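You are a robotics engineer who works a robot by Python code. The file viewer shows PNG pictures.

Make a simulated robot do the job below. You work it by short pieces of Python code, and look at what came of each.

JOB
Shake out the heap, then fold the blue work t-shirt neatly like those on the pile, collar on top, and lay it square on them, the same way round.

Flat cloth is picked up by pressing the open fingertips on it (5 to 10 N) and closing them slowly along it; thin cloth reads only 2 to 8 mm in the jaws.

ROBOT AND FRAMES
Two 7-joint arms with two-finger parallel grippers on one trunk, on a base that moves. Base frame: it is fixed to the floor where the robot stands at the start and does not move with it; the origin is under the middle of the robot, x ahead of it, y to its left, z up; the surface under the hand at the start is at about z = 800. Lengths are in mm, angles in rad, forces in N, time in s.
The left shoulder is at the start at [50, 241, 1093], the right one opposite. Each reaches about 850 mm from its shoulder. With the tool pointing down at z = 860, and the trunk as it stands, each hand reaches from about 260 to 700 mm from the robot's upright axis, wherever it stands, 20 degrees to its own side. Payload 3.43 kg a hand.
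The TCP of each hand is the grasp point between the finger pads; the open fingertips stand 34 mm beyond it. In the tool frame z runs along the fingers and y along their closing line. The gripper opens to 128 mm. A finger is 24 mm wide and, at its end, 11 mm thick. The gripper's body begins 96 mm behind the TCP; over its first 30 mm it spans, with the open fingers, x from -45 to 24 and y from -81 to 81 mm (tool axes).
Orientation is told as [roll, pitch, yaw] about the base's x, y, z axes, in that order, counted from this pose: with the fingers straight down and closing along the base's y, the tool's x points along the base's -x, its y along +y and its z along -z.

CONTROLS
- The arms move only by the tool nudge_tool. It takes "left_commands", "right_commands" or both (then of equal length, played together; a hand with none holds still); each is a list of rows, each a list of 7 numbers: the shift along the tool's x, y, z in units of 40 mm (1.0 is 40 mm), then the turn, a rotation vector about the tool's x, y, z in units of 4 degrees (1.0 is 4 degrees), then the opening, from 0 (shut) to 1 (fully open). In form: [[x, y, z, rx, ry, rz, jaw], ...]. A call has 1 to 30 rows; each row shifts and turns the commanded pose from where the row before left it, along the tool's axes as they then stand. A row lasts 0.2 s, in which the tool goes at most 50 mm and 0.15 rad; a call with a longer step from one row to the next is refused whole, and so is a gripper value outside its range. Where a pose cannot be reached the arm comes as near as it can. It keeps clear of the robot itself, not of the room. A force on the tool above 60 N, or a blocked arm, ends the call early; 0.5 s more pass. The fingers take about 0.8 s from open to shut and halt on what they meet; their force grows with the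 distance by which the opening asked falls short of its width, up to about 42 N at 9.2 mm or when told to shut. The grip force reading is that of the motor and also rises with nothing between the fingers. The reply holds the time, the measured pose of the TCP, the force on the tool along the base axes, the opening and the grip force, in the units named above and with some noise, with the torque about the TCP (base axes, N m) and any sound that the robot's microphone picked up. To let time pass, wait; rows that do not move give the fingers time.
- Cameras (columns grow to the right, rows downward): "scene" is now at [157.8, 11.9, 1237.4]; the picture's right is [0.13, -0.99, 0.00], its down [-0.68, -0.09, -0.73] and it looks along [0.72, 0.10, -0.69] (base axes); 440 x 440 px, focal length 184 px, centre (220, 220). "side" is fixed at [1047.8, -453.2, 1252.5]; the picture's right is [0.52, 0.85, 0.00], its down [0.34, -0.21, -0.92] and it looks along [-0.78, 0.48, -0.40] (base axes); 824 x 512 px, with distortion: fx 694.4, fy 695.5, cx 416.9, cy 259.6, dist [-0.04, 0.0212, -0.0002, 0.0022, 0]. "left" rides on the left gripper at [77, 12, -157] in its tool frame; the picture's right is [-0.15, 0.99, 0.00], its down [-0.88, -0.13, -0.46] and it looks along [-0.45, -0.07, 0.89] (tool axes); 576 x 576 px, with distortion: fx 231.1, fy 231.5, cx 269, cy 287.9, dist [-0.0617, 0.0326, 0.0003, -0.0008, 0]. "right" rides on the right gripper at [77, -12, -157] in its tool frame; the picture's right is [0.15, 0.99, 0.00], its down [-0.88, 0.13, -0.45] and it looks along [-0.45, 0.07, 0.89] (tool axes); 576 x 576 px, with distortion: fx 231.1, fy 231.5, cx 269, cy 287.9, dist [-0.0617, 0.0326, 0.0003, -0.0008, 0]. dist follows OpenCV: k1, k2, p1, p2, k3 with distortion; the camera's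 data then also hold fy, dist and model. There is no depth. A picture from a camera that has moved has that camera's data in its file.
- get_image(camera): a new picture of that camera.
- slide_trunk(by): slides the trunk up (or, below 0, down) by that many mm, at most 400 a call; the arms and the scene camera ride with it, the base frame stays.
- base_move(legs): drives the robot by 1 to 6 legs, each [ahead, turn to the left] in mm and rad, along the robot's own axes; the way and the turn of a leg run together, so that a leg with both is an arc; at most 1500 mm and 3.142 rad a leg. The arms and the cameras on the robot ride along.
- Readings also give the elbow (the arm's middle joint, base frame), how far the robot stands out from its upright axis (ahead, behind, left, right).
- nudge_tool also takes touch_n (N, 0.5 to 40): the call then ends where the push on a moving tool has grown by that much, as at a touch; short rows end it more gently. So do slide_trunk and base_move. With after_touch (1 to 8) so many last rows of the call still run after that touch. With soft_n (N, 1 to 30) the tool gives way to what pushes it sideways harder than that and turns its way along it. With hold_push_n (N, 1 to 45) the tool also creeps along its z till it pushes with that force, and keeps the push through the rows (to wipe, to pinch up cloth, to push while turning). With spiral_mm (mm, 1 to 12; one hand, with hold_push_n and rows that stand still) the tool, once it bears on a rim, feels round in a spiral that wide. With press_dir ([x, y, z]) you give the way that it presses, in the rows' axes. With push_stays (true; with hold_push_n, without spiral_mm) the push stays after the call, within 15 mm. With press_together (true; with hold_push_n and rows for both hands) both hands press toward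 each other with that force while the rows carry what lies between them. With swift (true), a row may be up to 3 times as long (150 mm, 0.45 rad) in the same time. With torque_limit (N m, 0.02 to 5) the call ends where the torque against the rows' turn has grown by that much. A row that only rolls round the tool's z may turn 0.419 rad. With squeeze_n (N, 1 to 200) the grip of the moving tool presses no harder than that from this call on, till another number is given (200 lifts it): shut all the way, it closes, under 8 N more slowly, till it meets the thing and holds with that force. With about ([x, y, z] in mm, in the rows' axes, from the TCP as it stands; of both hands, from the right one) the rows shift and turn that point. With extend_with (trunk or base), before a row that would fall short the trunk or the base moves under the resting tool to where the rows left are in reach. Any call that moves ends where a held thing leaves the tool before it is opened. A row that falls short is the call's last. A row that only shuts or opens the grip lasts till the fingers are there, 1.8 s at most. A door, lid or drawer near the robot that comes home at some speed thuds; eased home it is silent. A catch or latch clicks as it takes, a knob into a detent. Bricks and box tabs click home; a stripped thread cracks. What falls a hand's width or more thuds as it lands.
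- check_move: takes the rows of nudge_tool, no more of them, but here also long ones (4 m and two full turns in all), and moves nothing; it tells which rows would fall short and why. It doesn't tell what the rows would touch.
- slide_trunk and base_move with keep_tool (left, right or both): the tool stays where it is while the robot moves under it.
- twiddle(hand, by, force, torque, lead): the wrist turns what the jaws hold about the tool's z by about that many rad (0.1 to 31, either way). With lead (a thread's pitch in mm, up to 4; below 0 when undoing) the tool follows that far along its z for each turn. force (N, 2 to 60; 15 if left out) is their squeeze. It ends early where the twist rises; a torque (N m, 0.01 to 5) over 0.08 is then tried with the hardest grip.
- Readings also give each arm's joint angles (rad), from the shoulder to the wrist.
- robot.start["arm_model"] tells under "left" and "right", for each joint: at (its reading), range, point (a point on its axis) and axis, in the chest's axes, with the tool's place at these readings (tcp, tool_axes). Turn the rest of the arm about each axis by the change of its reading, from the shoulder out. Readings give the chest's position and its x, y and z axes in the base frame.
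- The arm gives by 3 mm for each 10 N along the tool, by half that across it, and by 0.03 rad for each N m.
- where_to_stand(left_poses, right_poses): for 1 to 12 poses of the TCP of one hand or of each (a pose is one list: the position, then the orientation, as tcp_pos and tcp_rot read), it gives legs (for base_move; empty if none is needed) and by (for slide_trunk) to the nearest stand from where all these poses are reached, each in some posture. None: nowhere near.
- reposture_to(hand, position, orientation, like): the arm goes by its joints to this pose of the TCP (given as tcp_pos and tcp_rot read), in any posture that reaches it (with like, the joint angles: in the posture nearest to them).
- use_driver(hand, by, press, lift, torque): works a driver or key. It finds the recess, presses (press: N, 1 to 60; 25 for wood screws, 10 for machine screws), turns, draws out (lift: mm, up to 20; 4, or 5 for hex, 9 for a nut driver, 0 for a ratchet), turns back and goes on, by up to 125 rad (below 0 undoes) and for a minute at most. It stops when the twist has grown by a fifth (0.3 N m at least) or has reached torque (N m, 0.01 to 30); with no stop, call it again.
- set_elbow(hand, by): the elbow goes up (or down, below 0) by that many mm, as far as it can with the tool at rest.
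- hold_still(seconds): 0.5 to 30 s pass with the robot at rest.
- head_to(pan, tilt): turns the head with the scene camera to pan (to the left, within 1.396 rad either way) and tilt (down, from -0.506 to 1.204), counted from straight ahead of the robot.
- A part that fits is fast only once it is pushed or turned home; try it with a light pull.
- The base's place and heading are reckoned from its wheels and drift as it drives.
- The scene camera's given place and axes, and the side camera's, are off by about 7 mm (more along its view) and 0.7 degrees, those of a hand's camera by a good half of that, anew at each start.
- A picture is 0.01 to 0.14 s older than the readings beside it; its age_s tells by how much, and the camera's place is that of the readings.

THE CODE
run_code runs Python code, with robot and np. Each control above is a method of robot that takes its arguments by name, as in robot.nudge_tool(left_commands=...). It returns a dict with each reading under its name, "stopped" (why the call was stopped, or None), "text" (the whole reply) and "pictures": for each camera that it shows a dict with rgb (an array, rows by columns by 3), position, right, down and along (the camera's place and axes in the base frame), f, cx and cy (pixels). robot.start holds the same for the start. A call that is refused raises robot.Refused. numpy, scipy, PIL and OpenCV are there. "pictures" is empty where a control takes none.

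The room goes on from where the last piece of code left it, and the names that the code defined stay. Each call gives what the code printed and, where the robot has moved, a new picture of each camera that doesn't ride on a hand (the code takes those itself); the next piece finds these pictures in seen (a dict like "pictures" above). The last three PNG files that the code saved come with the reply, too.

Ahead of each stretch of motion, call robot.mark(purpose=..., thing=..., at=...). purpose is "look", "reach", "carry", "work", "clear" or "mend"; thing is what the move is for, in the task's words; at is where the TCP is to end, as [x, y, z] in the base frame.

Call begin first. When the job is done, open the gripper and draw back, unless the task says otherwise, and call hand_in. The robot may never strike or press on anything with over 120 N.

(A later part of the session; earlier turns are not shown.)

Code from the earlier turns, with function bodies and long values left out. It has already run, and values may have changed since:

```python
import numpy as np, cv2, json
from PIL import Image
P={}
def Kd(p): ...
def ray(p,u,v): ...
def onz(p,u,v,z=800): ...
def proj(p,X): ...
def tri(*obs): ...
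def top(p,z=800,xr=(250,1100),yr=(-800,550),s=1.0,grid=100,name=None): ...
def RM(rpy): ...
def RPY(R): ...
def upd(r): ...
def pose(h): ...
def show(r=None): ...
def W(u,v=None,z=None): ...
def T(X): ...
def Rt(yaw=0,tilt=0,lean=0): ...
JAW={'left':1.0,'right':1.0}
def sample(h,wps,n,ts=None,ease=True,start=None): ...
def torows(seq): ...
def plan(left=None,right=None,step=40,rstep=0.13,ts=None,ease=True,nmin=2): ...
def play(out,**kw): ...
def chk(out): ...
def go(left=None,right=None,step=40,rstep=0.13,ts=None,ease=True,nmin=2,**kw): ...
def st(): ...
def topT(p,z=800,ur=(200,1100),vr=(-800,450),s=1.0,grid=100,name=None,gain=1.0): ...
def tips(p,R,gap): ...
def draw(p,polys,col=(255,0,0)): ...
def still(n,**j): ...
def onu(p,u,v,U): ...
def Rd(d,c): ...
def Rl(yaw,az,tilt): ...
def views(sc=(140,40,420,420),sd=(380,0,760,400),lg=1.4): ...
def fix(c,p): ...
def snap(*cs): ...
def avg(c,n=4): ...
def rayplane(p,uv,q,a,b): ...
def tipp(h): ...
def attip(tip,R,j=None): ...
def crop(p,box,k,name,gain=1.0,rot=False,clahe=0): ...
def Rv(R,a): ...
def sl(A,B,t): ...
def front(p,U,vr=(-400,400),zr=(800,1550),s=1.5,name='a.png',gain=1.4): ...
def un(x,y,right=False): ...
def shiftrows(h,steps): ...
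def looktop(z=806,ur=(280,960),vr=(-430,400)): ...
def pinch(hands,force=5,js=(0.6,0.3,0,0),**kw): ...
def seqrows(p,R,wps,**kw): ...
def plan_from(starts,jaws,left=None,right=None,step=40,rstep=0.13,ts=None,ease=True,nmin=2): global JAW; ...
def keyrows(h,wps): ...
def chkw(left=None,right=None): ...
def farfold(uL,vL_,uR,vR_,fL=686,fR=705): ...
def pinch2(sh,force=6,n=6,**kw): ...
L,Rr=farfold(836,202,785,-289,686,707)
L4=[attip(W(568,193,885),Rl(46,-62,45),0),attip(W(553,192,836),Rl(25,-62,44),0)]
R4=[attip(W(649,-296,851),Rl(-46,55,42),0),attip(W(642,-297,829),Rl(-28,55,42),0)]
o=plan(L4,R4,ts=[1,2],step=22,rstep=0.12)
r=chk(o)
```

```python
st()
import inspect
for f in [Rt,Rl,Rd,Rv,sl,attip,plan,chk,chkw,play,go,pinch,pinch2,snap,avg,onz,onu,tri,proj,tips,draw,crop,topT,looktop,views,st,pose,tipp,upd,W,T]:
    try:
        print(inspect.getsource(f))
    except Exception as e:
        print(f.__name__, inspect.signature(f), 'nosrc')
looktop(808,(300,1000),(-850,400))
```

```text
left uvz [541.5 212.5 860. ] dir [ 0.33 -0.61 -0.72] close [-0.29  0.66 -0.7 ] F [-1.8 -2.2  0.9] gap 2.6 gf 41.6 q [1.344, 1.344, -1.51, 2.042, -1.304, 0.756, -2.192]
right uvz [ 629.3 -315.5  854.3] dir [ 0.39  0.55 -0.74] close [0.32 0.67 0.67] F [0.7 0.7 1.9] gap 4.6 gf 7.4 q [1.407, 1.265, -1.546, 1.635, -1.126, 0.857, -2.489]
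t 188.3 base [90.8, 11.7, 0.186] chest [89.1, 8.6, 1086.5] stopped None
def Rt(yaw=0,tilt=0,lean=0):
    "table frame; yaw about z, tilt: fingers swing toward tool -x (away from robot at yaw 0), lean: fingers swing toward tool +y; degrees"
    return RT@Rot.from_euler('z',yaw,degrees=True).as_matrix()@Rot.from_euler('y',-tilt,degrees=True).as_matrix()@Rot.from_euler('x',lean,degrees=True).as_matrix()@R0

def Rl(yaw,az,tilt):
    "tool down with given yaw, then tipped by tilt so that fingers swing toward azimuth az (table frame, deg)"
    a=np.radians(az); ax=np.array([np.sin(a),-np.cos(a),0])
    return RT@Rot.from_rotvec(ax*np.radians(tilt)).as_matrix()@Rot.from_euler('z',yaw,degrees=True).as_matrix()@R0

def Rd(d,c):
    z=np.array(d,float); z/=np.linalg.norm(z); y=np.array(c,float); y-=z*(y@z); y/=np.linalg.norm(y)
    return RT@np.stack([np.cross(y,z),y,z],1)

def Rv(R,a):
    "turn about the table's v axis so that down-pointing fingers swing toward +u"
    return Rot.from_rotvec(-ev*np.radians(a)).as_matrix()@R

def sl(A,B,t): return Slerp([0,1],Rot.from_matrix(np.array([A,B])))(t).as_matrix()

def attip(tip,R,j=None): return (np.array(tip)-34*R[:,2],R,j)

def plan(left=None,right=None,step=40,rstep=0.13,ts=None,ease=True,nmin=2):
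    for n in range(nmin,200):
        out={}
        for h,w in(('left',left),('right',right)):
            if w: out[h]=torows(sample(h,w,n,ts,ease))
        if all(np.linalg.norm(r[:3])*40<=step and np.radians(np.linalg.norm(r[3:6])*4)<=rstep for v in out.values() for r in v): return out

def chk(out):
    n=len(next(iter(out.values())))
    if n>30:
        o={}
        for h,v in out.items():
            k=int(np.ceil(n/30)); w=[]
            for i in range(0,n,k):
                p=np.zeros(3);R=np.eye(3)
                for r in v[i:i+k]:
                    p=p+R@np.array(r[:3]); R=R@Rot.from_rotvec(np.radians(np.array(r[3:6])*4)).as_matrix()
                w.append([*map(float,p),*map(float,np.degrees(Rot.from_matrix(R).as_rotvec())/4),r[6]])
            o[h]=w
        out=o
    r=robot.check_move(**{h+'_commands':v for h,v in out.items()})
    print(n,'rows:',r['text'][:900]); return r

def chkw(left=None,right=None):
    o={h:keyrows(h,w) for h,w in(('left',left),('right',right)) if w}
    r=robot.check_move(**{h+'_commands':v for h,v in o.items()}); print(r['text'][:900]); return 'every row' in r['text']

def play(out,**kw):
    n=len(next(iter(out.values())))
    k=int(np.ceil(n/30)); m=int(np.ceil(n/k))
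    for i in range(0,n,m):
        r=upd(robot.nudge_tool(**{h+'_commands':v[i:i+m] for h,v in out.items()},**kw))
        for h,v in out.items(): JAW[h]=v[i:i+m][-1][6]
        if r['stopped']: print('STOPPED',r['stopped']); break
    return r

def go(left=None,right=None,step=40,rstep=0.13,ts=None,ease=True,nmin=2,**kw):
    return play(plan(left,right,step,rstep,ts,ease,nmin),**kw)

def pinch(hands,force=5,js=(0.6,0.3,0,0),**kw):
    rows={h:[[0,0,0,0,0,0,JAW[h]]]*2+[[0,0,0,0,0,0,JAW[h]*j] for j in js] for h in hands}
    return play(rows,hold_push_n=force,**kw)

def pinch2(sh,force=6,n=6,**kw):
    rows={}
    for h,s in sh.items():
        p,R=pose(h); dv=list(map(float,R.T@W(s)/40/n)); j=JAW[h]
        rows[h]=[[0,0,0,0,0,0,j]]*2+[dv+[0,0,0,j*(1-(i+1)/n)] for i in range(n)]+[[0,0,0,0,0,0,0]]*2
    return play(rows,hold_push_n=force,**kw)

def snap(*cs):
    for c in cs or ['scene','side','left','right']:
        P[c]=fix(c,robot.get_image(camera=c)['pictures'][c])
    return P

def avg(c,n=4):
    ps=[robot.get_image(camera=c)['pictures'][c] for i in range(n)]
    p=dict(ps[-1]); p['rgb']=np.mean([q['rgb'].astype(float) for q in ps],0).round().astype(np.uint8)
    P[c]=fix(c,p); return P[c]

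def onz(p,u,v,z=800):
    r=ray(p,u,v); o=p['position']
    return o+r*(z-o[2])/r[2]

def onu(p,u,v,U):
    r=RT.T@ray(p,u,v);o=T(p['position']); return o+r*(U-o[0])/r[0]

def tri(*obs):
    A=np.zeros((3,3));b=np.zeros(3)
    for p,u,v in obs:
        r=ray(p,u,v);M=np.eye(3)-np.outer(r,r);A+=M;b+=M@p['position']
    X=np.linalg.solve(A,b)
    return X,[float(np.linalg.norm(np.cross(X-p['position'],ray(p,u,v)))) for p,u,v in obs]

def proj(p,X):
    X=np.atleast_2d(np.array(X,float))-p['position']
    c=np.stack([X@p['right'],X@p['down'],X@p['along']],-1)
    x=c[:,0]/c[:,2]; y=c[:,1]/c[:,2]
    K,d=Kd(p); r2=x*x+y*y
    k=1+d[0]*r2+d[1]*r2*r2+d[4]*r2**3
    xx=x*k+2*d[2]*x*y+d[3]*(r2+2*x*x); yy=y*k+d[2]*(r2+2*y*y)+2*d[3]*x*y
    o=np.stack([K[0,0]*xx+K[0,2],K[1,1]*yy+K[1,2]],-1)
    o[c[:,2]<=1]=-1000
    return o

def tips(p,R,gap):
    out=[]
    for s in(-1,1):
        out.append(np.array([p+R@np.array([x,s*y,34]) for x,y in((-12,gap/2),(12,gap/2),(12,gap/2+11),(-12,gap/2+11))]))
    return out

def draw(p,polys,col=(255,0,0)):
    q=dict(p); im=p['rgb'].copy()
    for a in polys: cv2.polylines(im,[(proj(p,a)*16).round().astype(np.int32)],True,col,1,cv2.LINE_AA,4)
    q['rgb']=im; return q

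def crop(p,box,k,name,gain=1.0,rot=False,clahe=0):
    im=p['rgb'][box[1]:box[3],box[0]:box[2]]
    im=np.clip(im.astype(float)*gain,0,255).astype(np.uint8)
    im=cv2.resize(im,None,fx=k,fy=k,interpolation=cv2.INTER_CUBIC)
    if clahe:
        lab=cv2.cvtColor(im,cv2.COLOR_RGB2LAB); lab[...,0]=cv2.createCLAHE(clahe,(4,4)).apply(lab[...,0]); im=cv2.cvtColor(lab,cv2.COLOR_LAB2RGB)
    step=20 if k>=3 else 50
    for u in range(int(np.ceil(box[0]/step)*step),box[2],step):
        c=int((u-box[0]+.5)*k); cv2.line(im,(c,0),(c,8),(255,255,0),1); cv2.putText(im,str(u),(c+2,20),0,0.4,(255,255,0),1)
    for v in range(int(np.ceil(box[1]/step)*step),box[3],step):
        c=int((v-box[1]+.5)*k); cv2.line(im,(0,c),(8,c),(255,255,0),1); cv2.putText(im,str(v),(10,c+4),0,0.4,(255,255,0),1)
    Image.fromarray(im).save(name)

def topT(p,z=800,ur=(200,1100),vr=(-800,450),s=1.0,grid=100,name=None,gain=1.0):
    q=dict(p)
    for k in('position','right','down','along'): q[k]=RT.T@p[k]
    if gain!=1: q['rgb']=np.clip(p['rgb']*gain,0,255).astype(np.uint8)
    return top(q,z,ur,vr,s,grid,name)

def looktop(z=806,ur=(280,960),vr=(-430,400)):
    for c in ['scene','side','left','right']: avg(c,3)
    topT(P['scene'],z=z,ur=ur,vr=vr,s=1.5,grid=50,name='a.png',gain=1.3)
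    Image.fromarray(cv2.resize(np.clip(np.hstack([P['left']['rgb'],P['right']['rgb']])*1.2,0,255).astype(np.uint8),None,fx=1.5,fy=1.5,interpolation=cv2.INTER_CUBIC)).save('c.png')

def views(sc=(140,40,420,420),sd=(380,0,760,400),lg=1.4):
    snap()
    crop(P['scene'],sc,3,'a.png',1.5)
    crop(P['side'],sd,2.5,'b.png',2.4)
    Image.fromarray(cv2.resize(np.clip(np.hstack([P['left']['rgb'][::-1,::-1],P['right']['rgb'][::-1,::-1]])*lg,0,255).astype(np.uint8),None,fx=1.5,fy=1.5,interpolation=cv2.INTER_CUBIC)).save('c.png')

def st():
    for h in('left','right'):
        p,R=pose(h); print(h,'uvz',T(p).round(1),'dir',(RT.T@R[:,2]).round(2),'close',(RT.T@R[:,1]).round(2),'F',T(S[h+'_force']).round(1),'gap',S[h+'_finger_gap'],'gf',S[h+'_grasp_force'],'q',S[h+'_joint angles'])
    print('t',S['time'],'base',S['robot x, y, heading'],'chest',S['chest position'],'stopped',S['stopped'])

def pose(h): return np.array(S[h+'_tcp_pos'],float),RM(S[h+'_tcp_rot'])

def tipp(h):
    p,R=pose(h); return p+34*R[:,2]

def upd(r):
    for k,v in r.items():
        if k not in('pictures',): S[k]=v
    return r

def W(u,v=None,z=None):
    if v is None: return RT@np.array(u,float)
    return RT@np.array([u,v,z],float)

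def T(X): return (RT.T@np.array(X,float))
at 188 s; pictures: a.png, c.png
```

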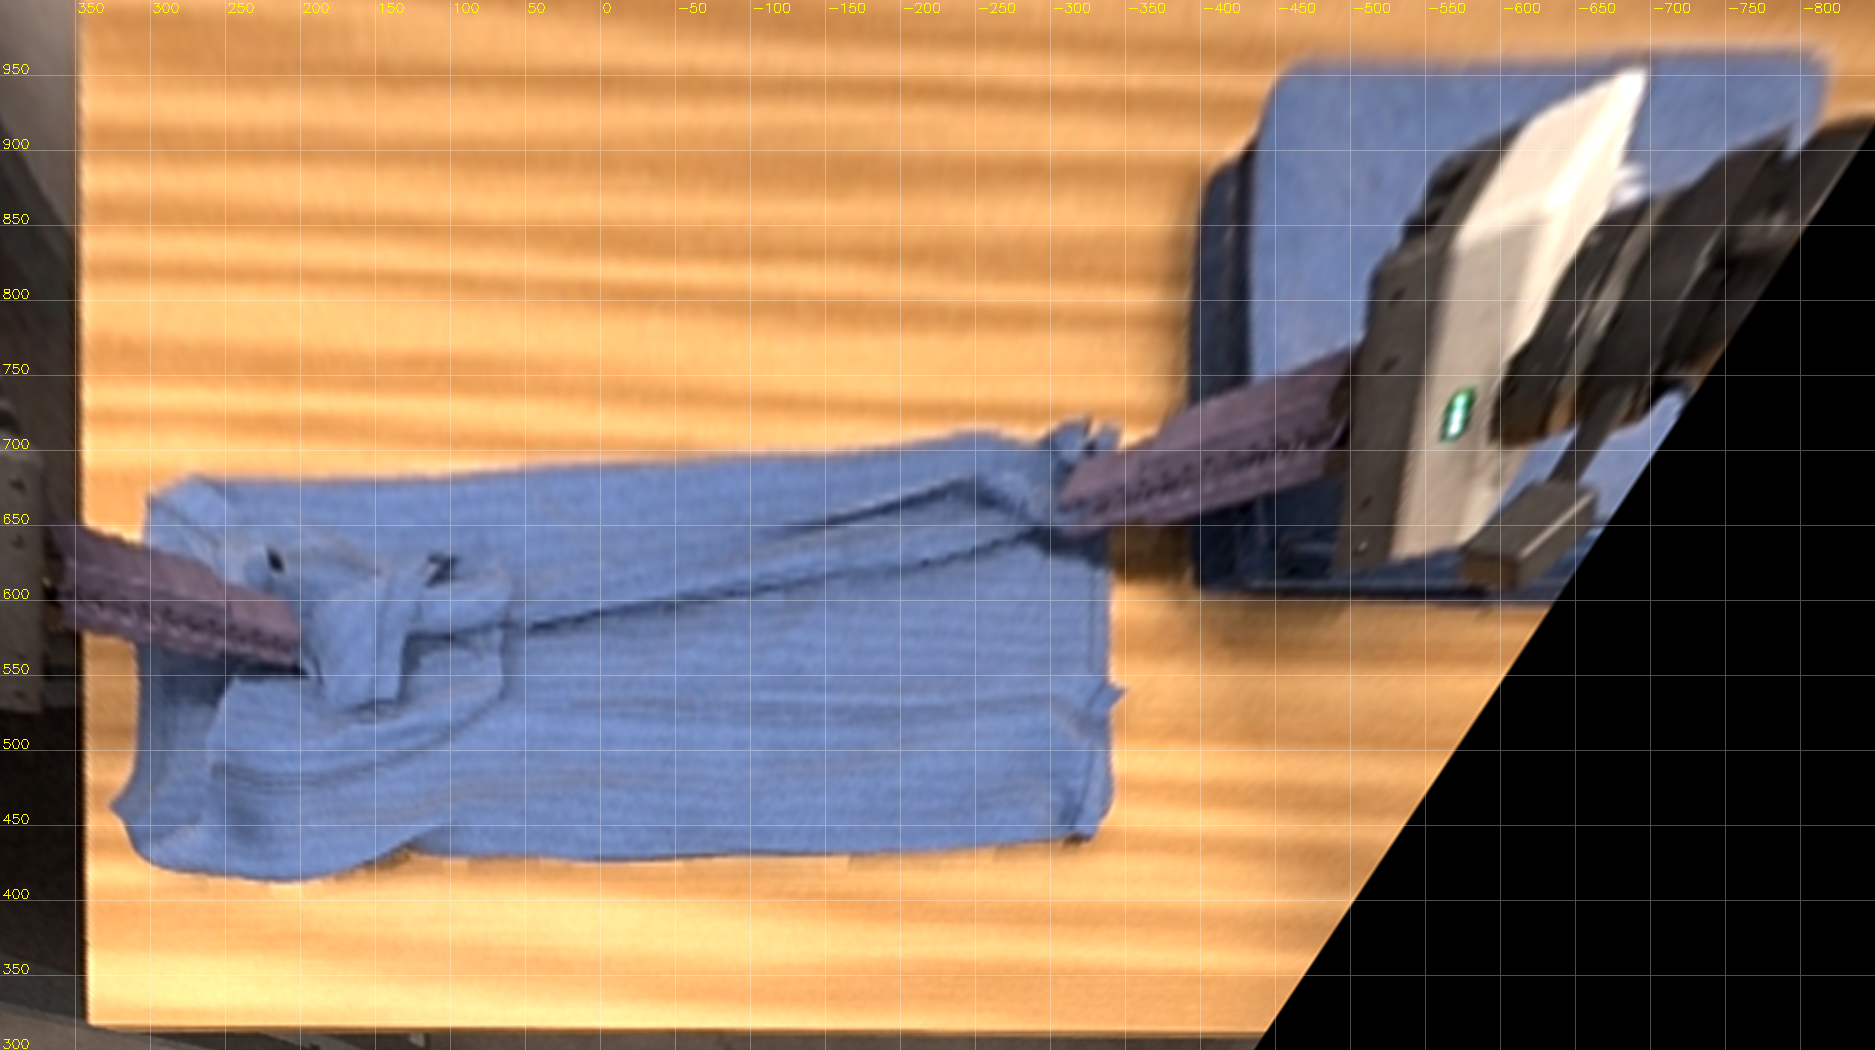

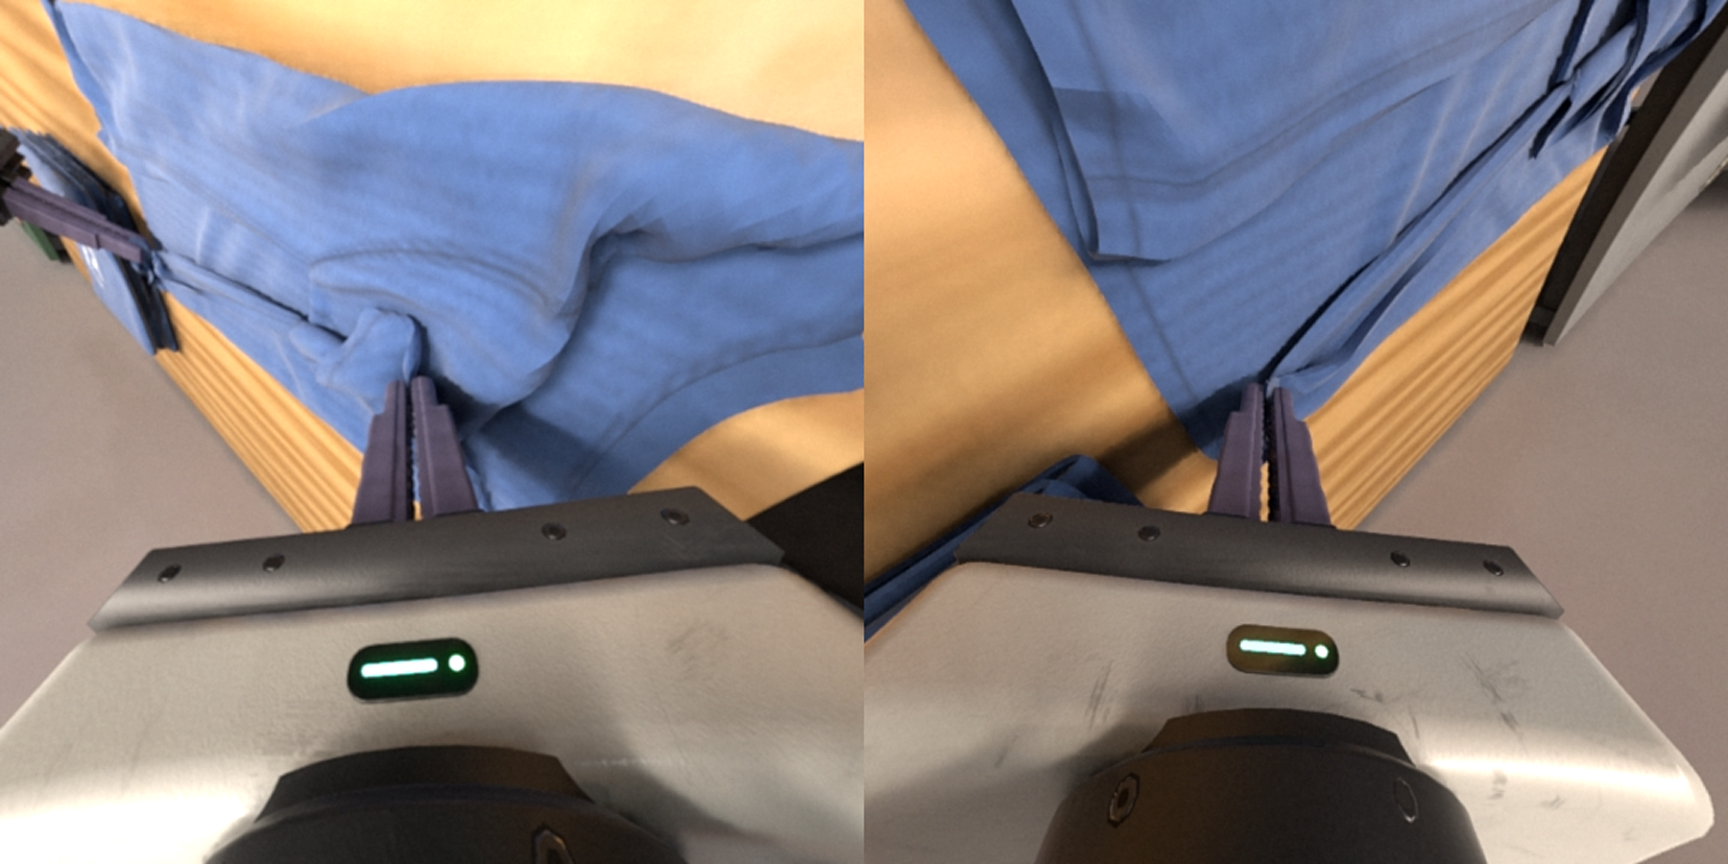

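```python
crop(P['side'],(380,60,780,360),3.5,'b.png',2.0,clahe=2)
crop(P['scene'],(120,140,420,330),5,'a.png',1.4,clahe=2)
crop(P['left'],(140,120,440,360),4,'c.png',1.2,clahe=2)
```

```text
at 188 s; pictures: b.png, a.png, c.png
```

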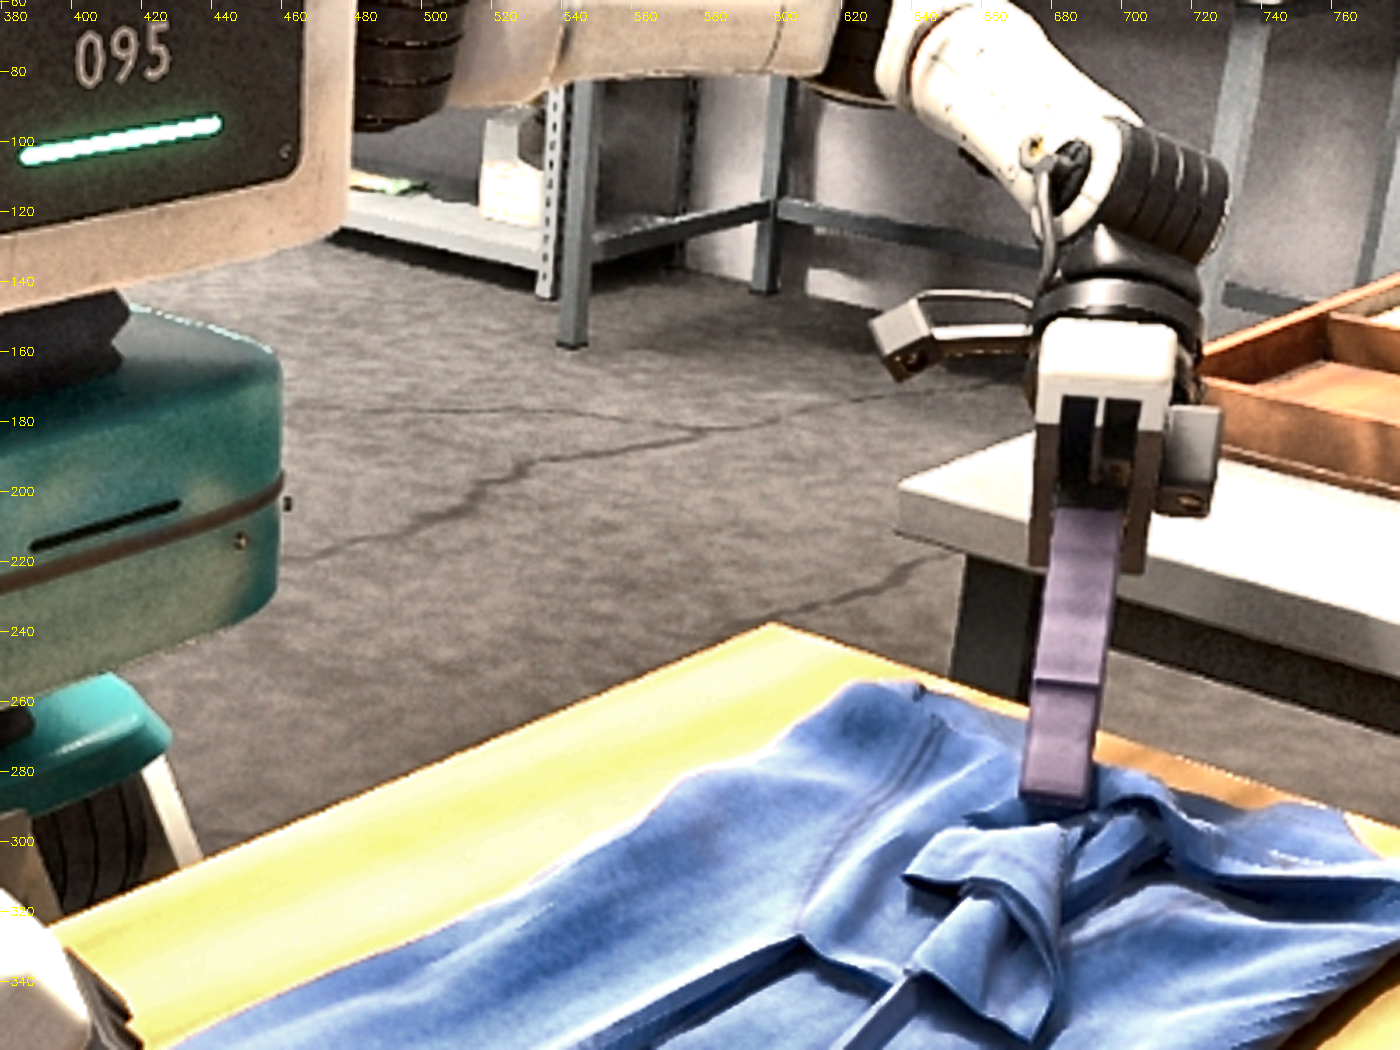

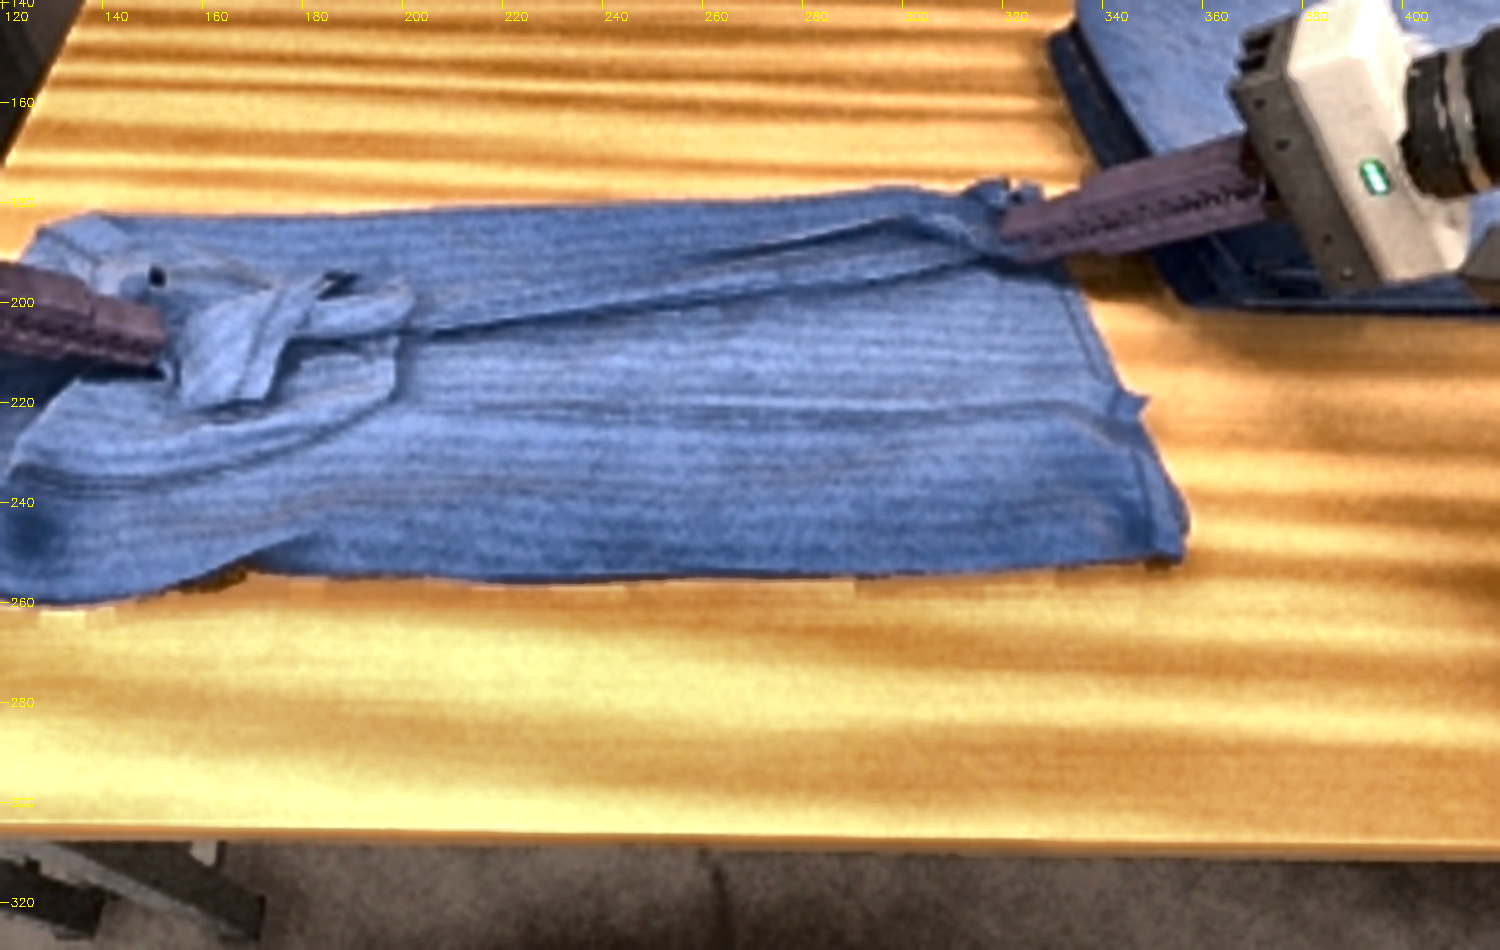

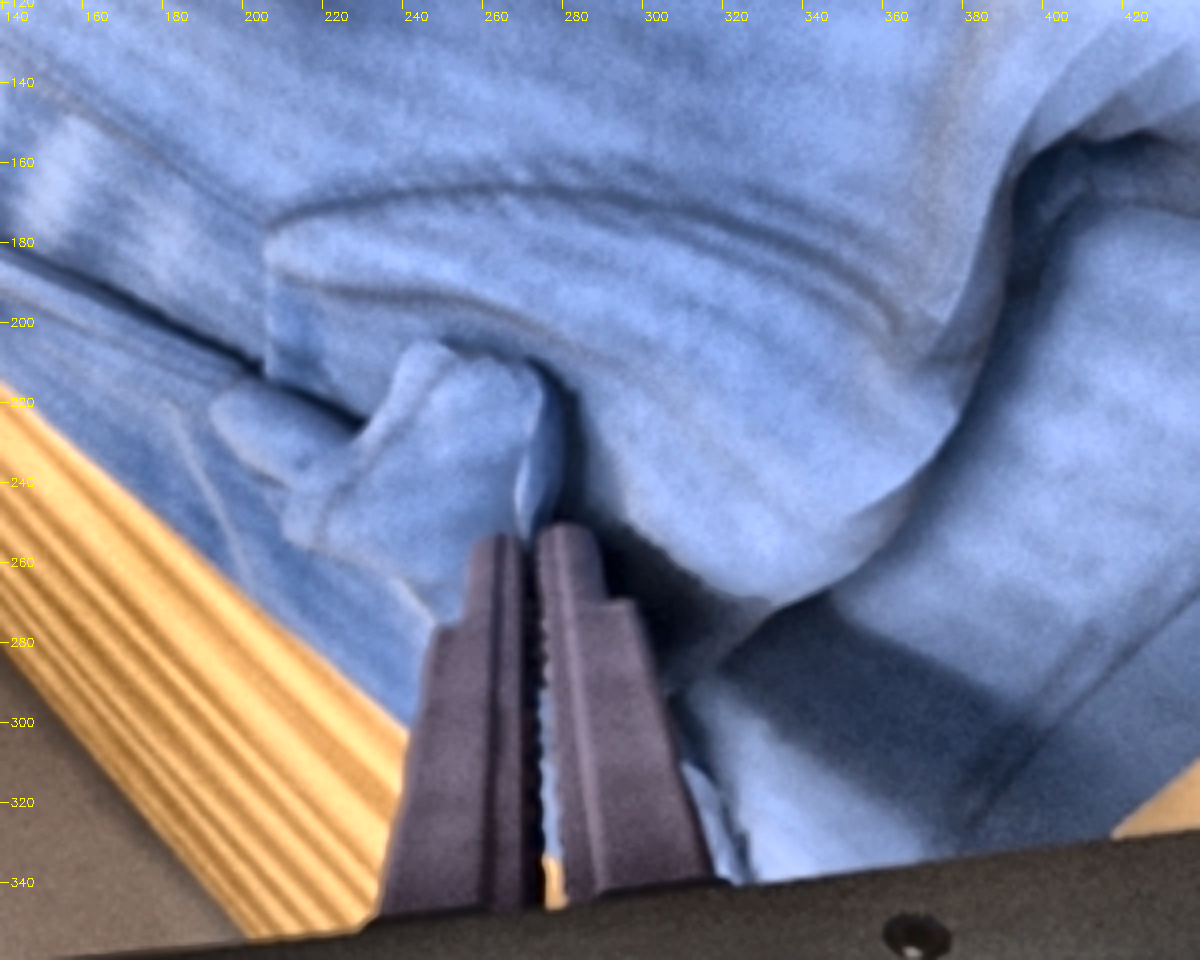

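```python
pL,RL=pose('left');pR,RR=pose('right')
robot.mark(purpose='clear',thing='far side of the blue work t-shirt',at=list(map(float,pL-50*RL[:,2])))
rows=[[0,0,0,0,0,0,0.2]]*3+[[0,0,-0.25,0,0,0,0.2],[0,0,-0.45,0,0,0,0.2],[0,0,-0.4,0,0,0,0.2],[0,0,-0.2,0,0,0,0.2]]
play({'left':rows,'right':rows})
st()
looktop(808,(350,800),(-430,400))
crop(P['side'],(300,180,820,512),3,'b.png',2.0,clahe=2)
```

```text
left uvz [524.8 244.5 897.8] dir [ 0.33 -0.61 -0.72] close [-0.29  0.66 -0.7 ] F [-2.3 -0.4 -0.1] gap 25.7 gf 0.1 q [1.386, 1.461, -1.44, 2.065, -1.175, 0.874, -2.281]
right uvz [ 609.  -344.4  893.5] dir [ 0.39  0.55 -0.74] close [0.32 0.67 0.67] F [-0.1 -0.6 -0.7] gap 25.7 gf 0.0 q [1.456, 1.365, -1.492, 1.67, -1.091, 0.974, -2.505]
t 190.9 base [90.8, 11.7, 0.186] chest [89.0, 8.6, 1086.5] stopped None
at 191 s; pictures: scene, side, a.png, c.png, b.png
```

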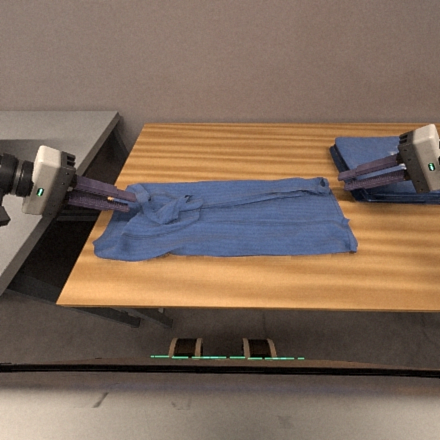

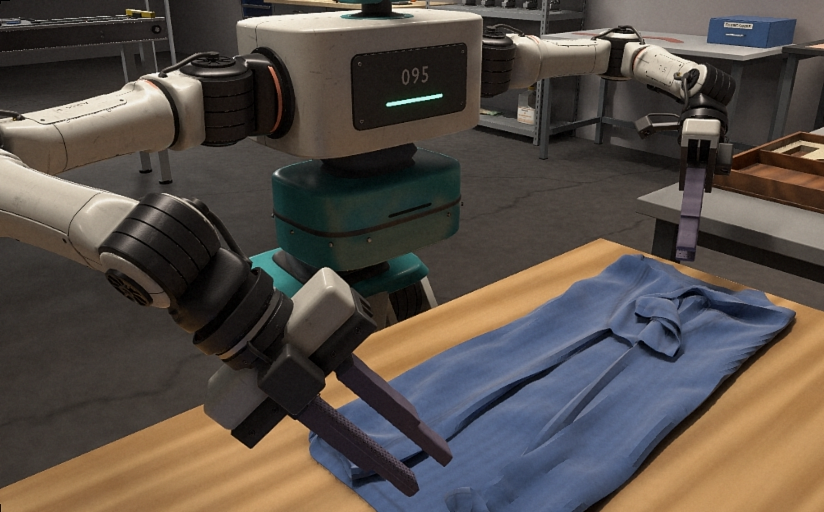

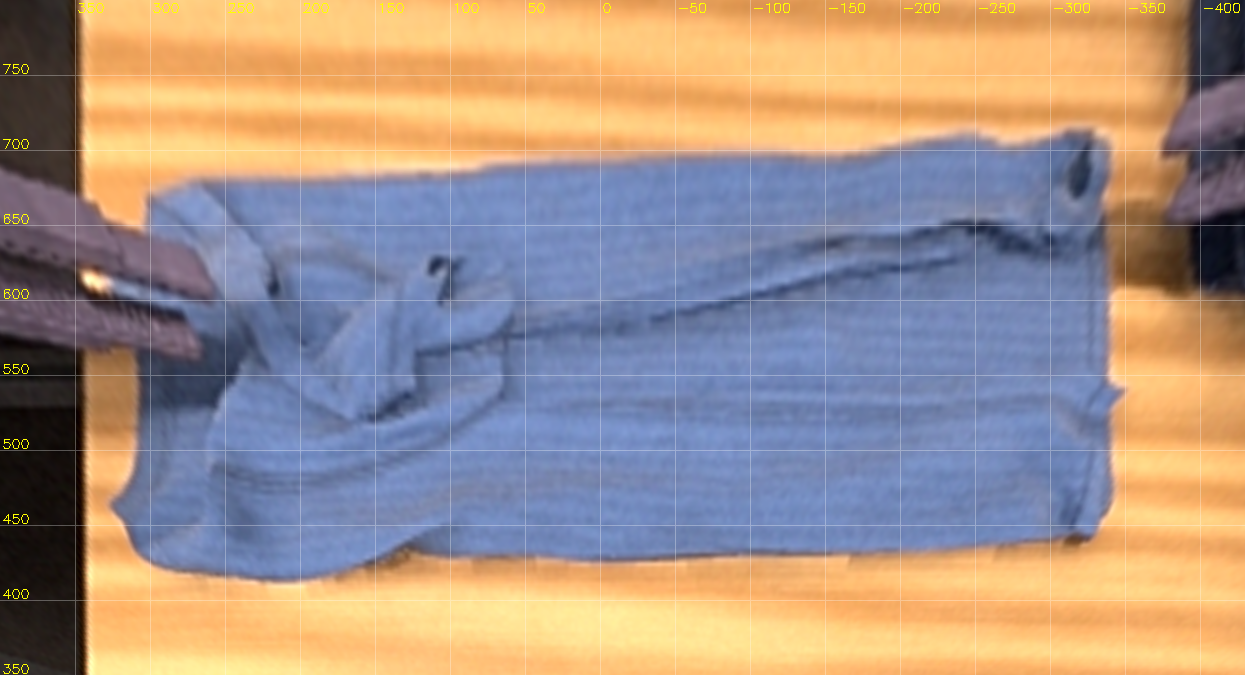

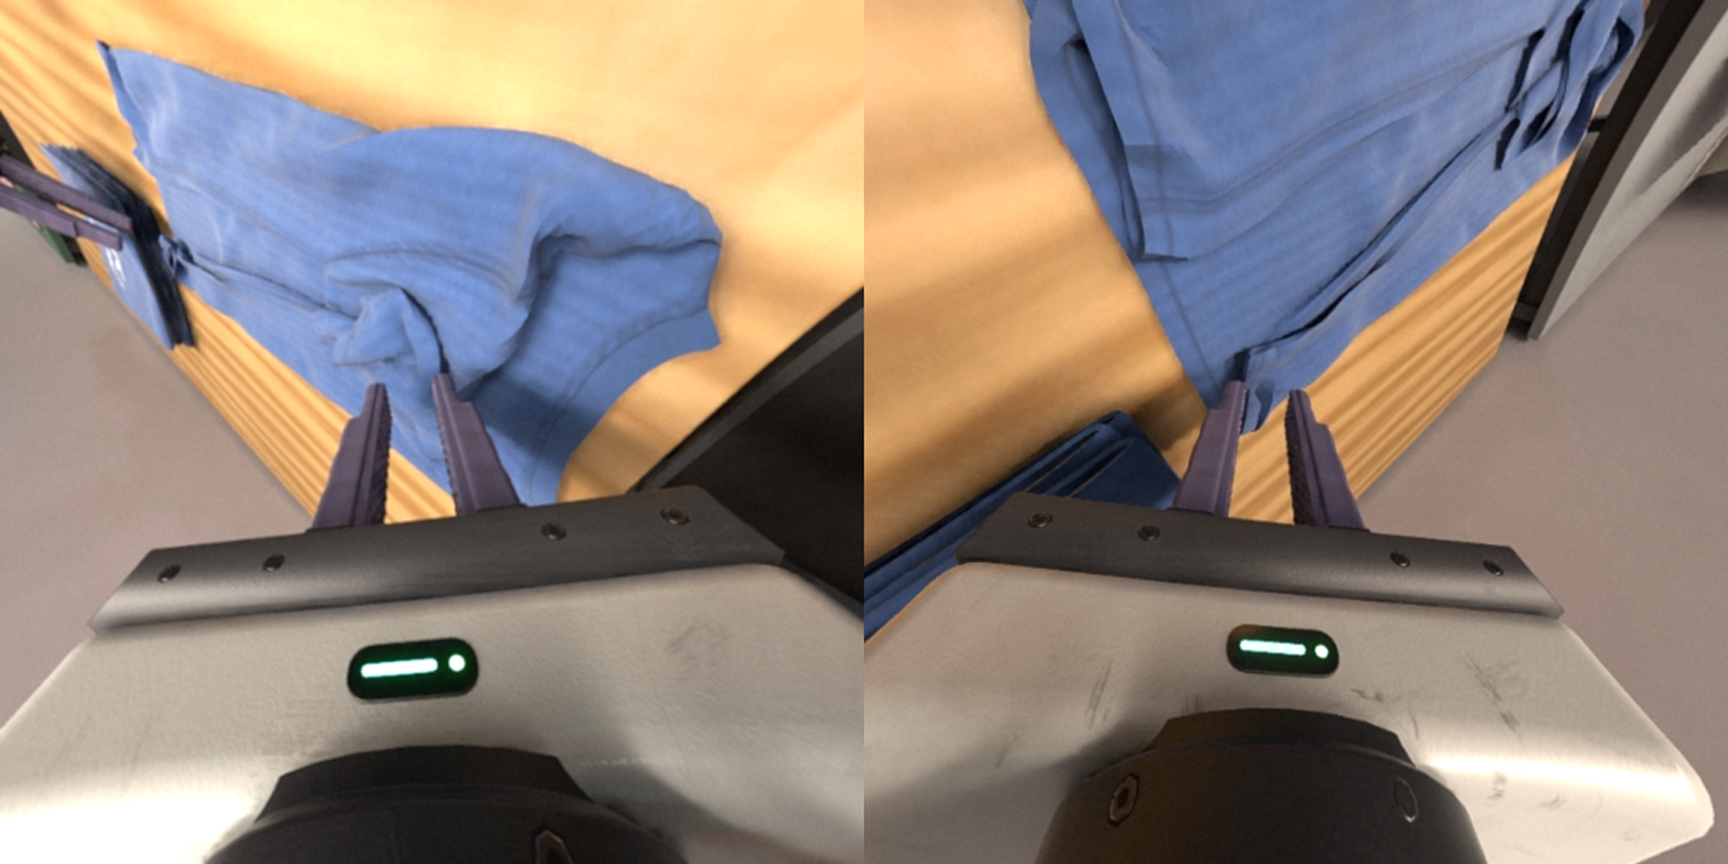

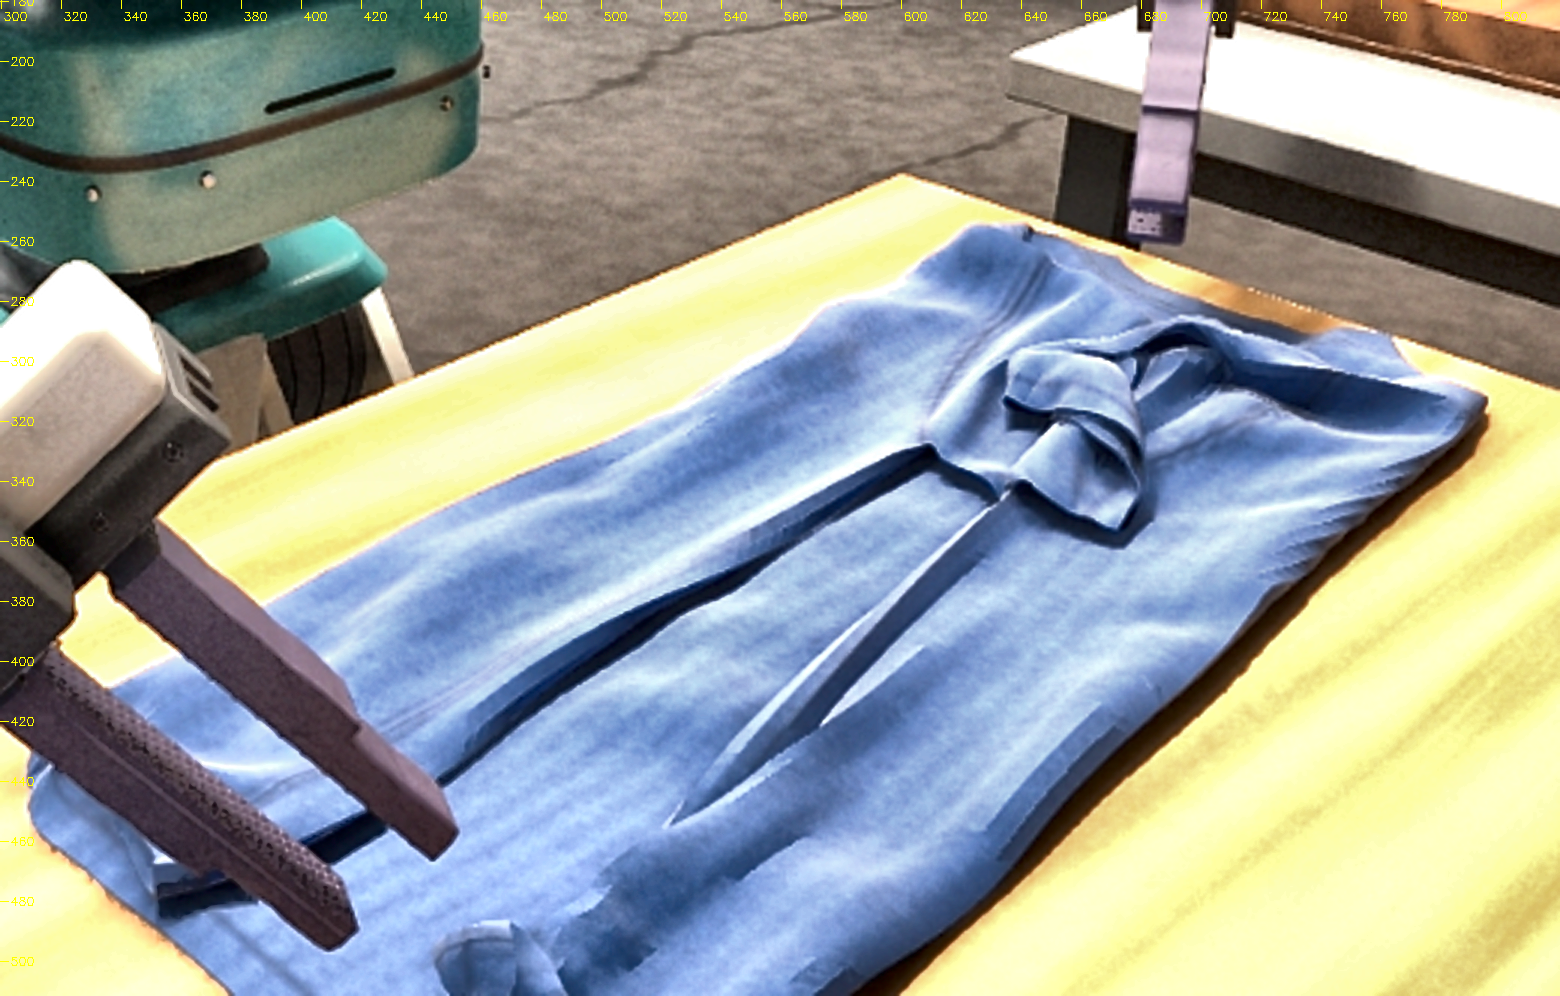

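```python
for c in ['scene','side','left','right']: avg(c,8)
crop(P['side'],(600,265,760,375),8,'b.png',2.0,clahe=2)
crop(P['left'],(190,150,370,290),7,'c.png',1.2,clahe=2)
crop(P['scene'],(120,170,220,240),12,'a.png',1.4,clahe=2)
for c in P: print(c,T(P[c]['position']).round())
```

```text
scene [ 237.   -6. 1215.]
side [ 952. -630. 1252.]
left [ 401.  315. 1000.]
right [ 477. -400.  994.]
at 191 s; pictures: b.png, c.png, a.png
```

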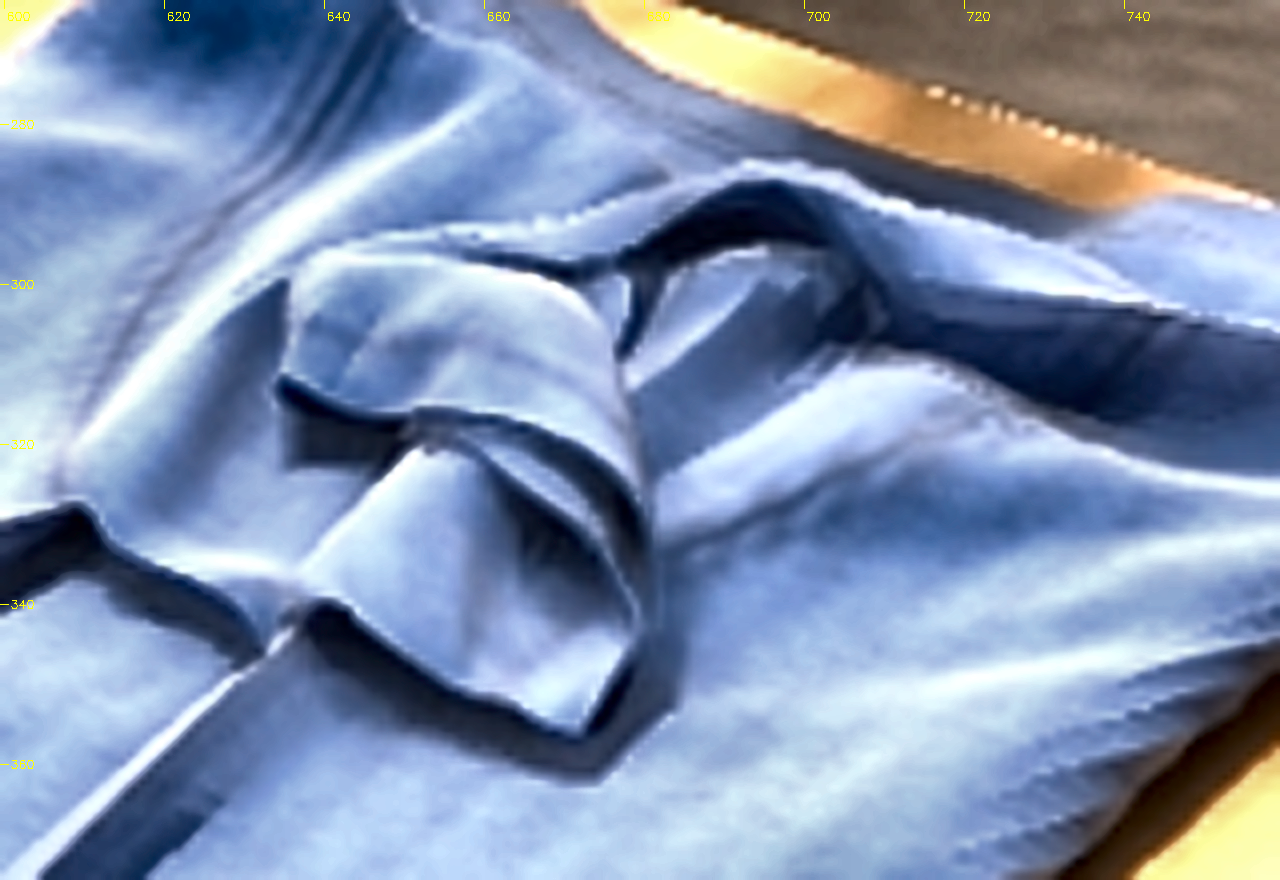

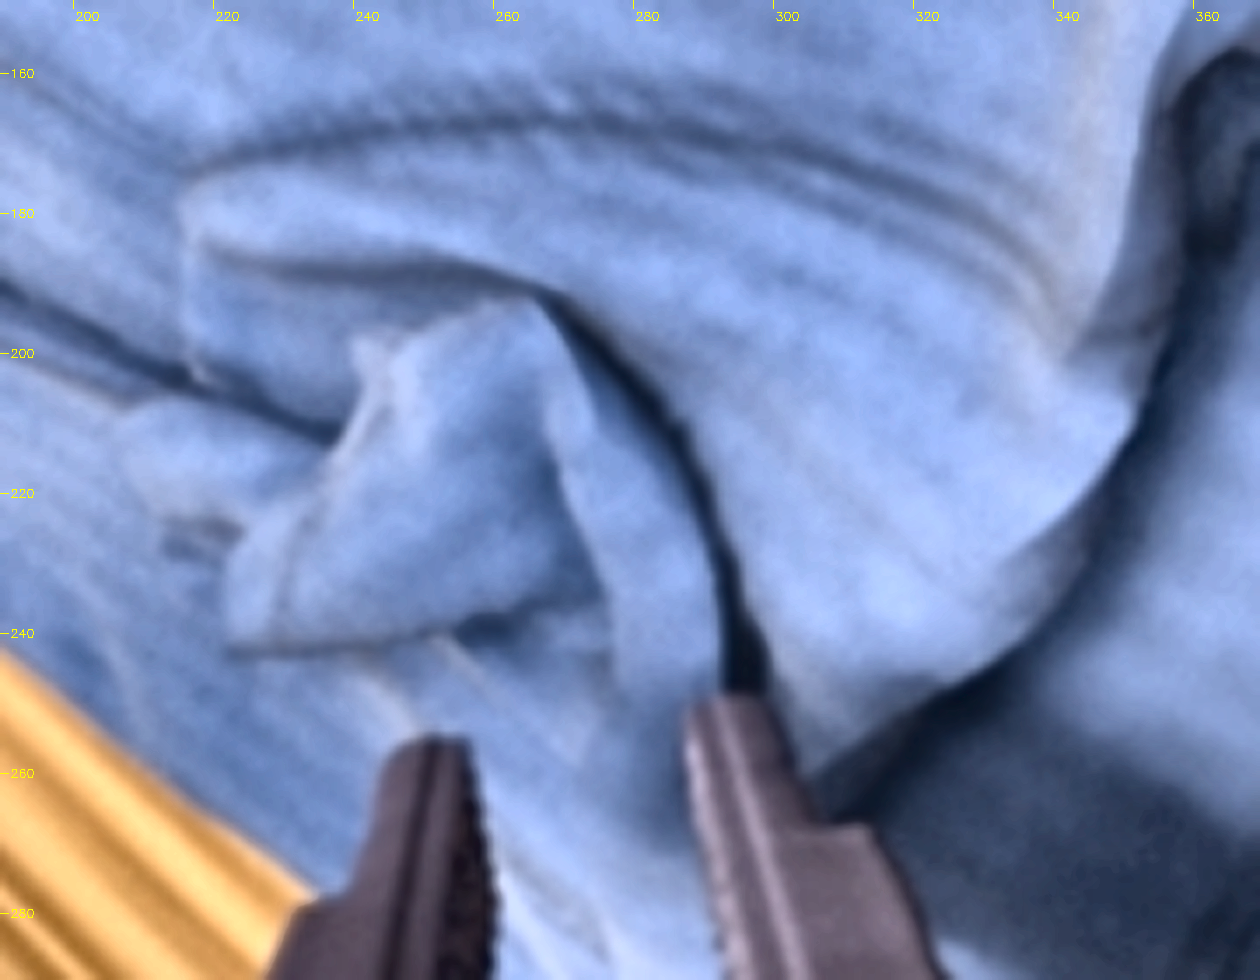

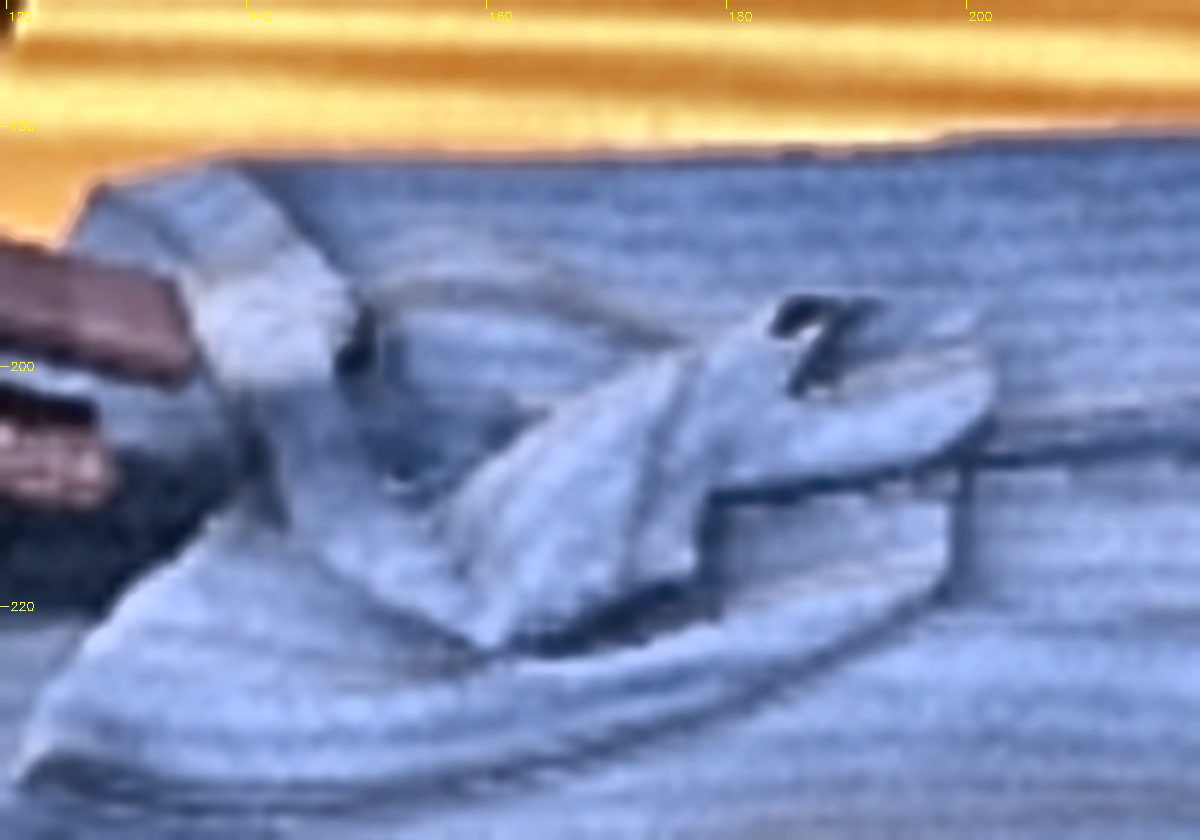

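```python
def t3(name,**o):
    X,e=tri(*[(P[c],*uv) for c,uv in o.items()]); print(name,T(X).round(1),np.round(e,1)); return T(X)
t3('A',side=(634.3,311.5),scene=(177.2,216.5),left=(240.5,198))
t3('B',side=(672,356),scene=(201,194),left=(211,226))
t3('C',side=(640,339),scene=(201,204),left=(207,208))
t3('D',side=(677,322),scene=(185,194.5),left=(222,243))
t3('E',side=(640,296),scene=(160,222),left=(265,192))
t3('nearpit',side=(609,327),scene=(198,217),left=(216,175))
t3('arch',side=(697,287),scene=(148,197))
t3('mid',side=(652,315),scene=(178,207),left=(236,216))
crop(P['right'],(200,180,400,330),6,'c.png',1.3,clahe=2)
crop(P['scene'],(270,160,370,230),12,'a.png',1.4,clahe=2)
crop(P['side'],(400,420,640,512),6,'b.png',2.0,clahe=2)
```

```text
A [532.5 117.5 820.6] [3.2 3.2 0.4]
B [615.6  57.  818.9] [6.1 6.8 9.4]
C [576.5  55.7 823.9] [3.4 3.5 3.8]
D [599.5 103.4 837.3] [2.6 1.6 1.2]
E [511.4 158.3 822.5] [2.7 4.3 3.8]
nearpit [530.3  62.2 817. ] [2.4 5.6 4. ]
arch [575.1 196.5 847.8] [4.8 4.8]
mid [557.8 117.2 826.6] [3.5 5.4 2.3]
at 191 s; pictures: c.png, a.png, b.png
```

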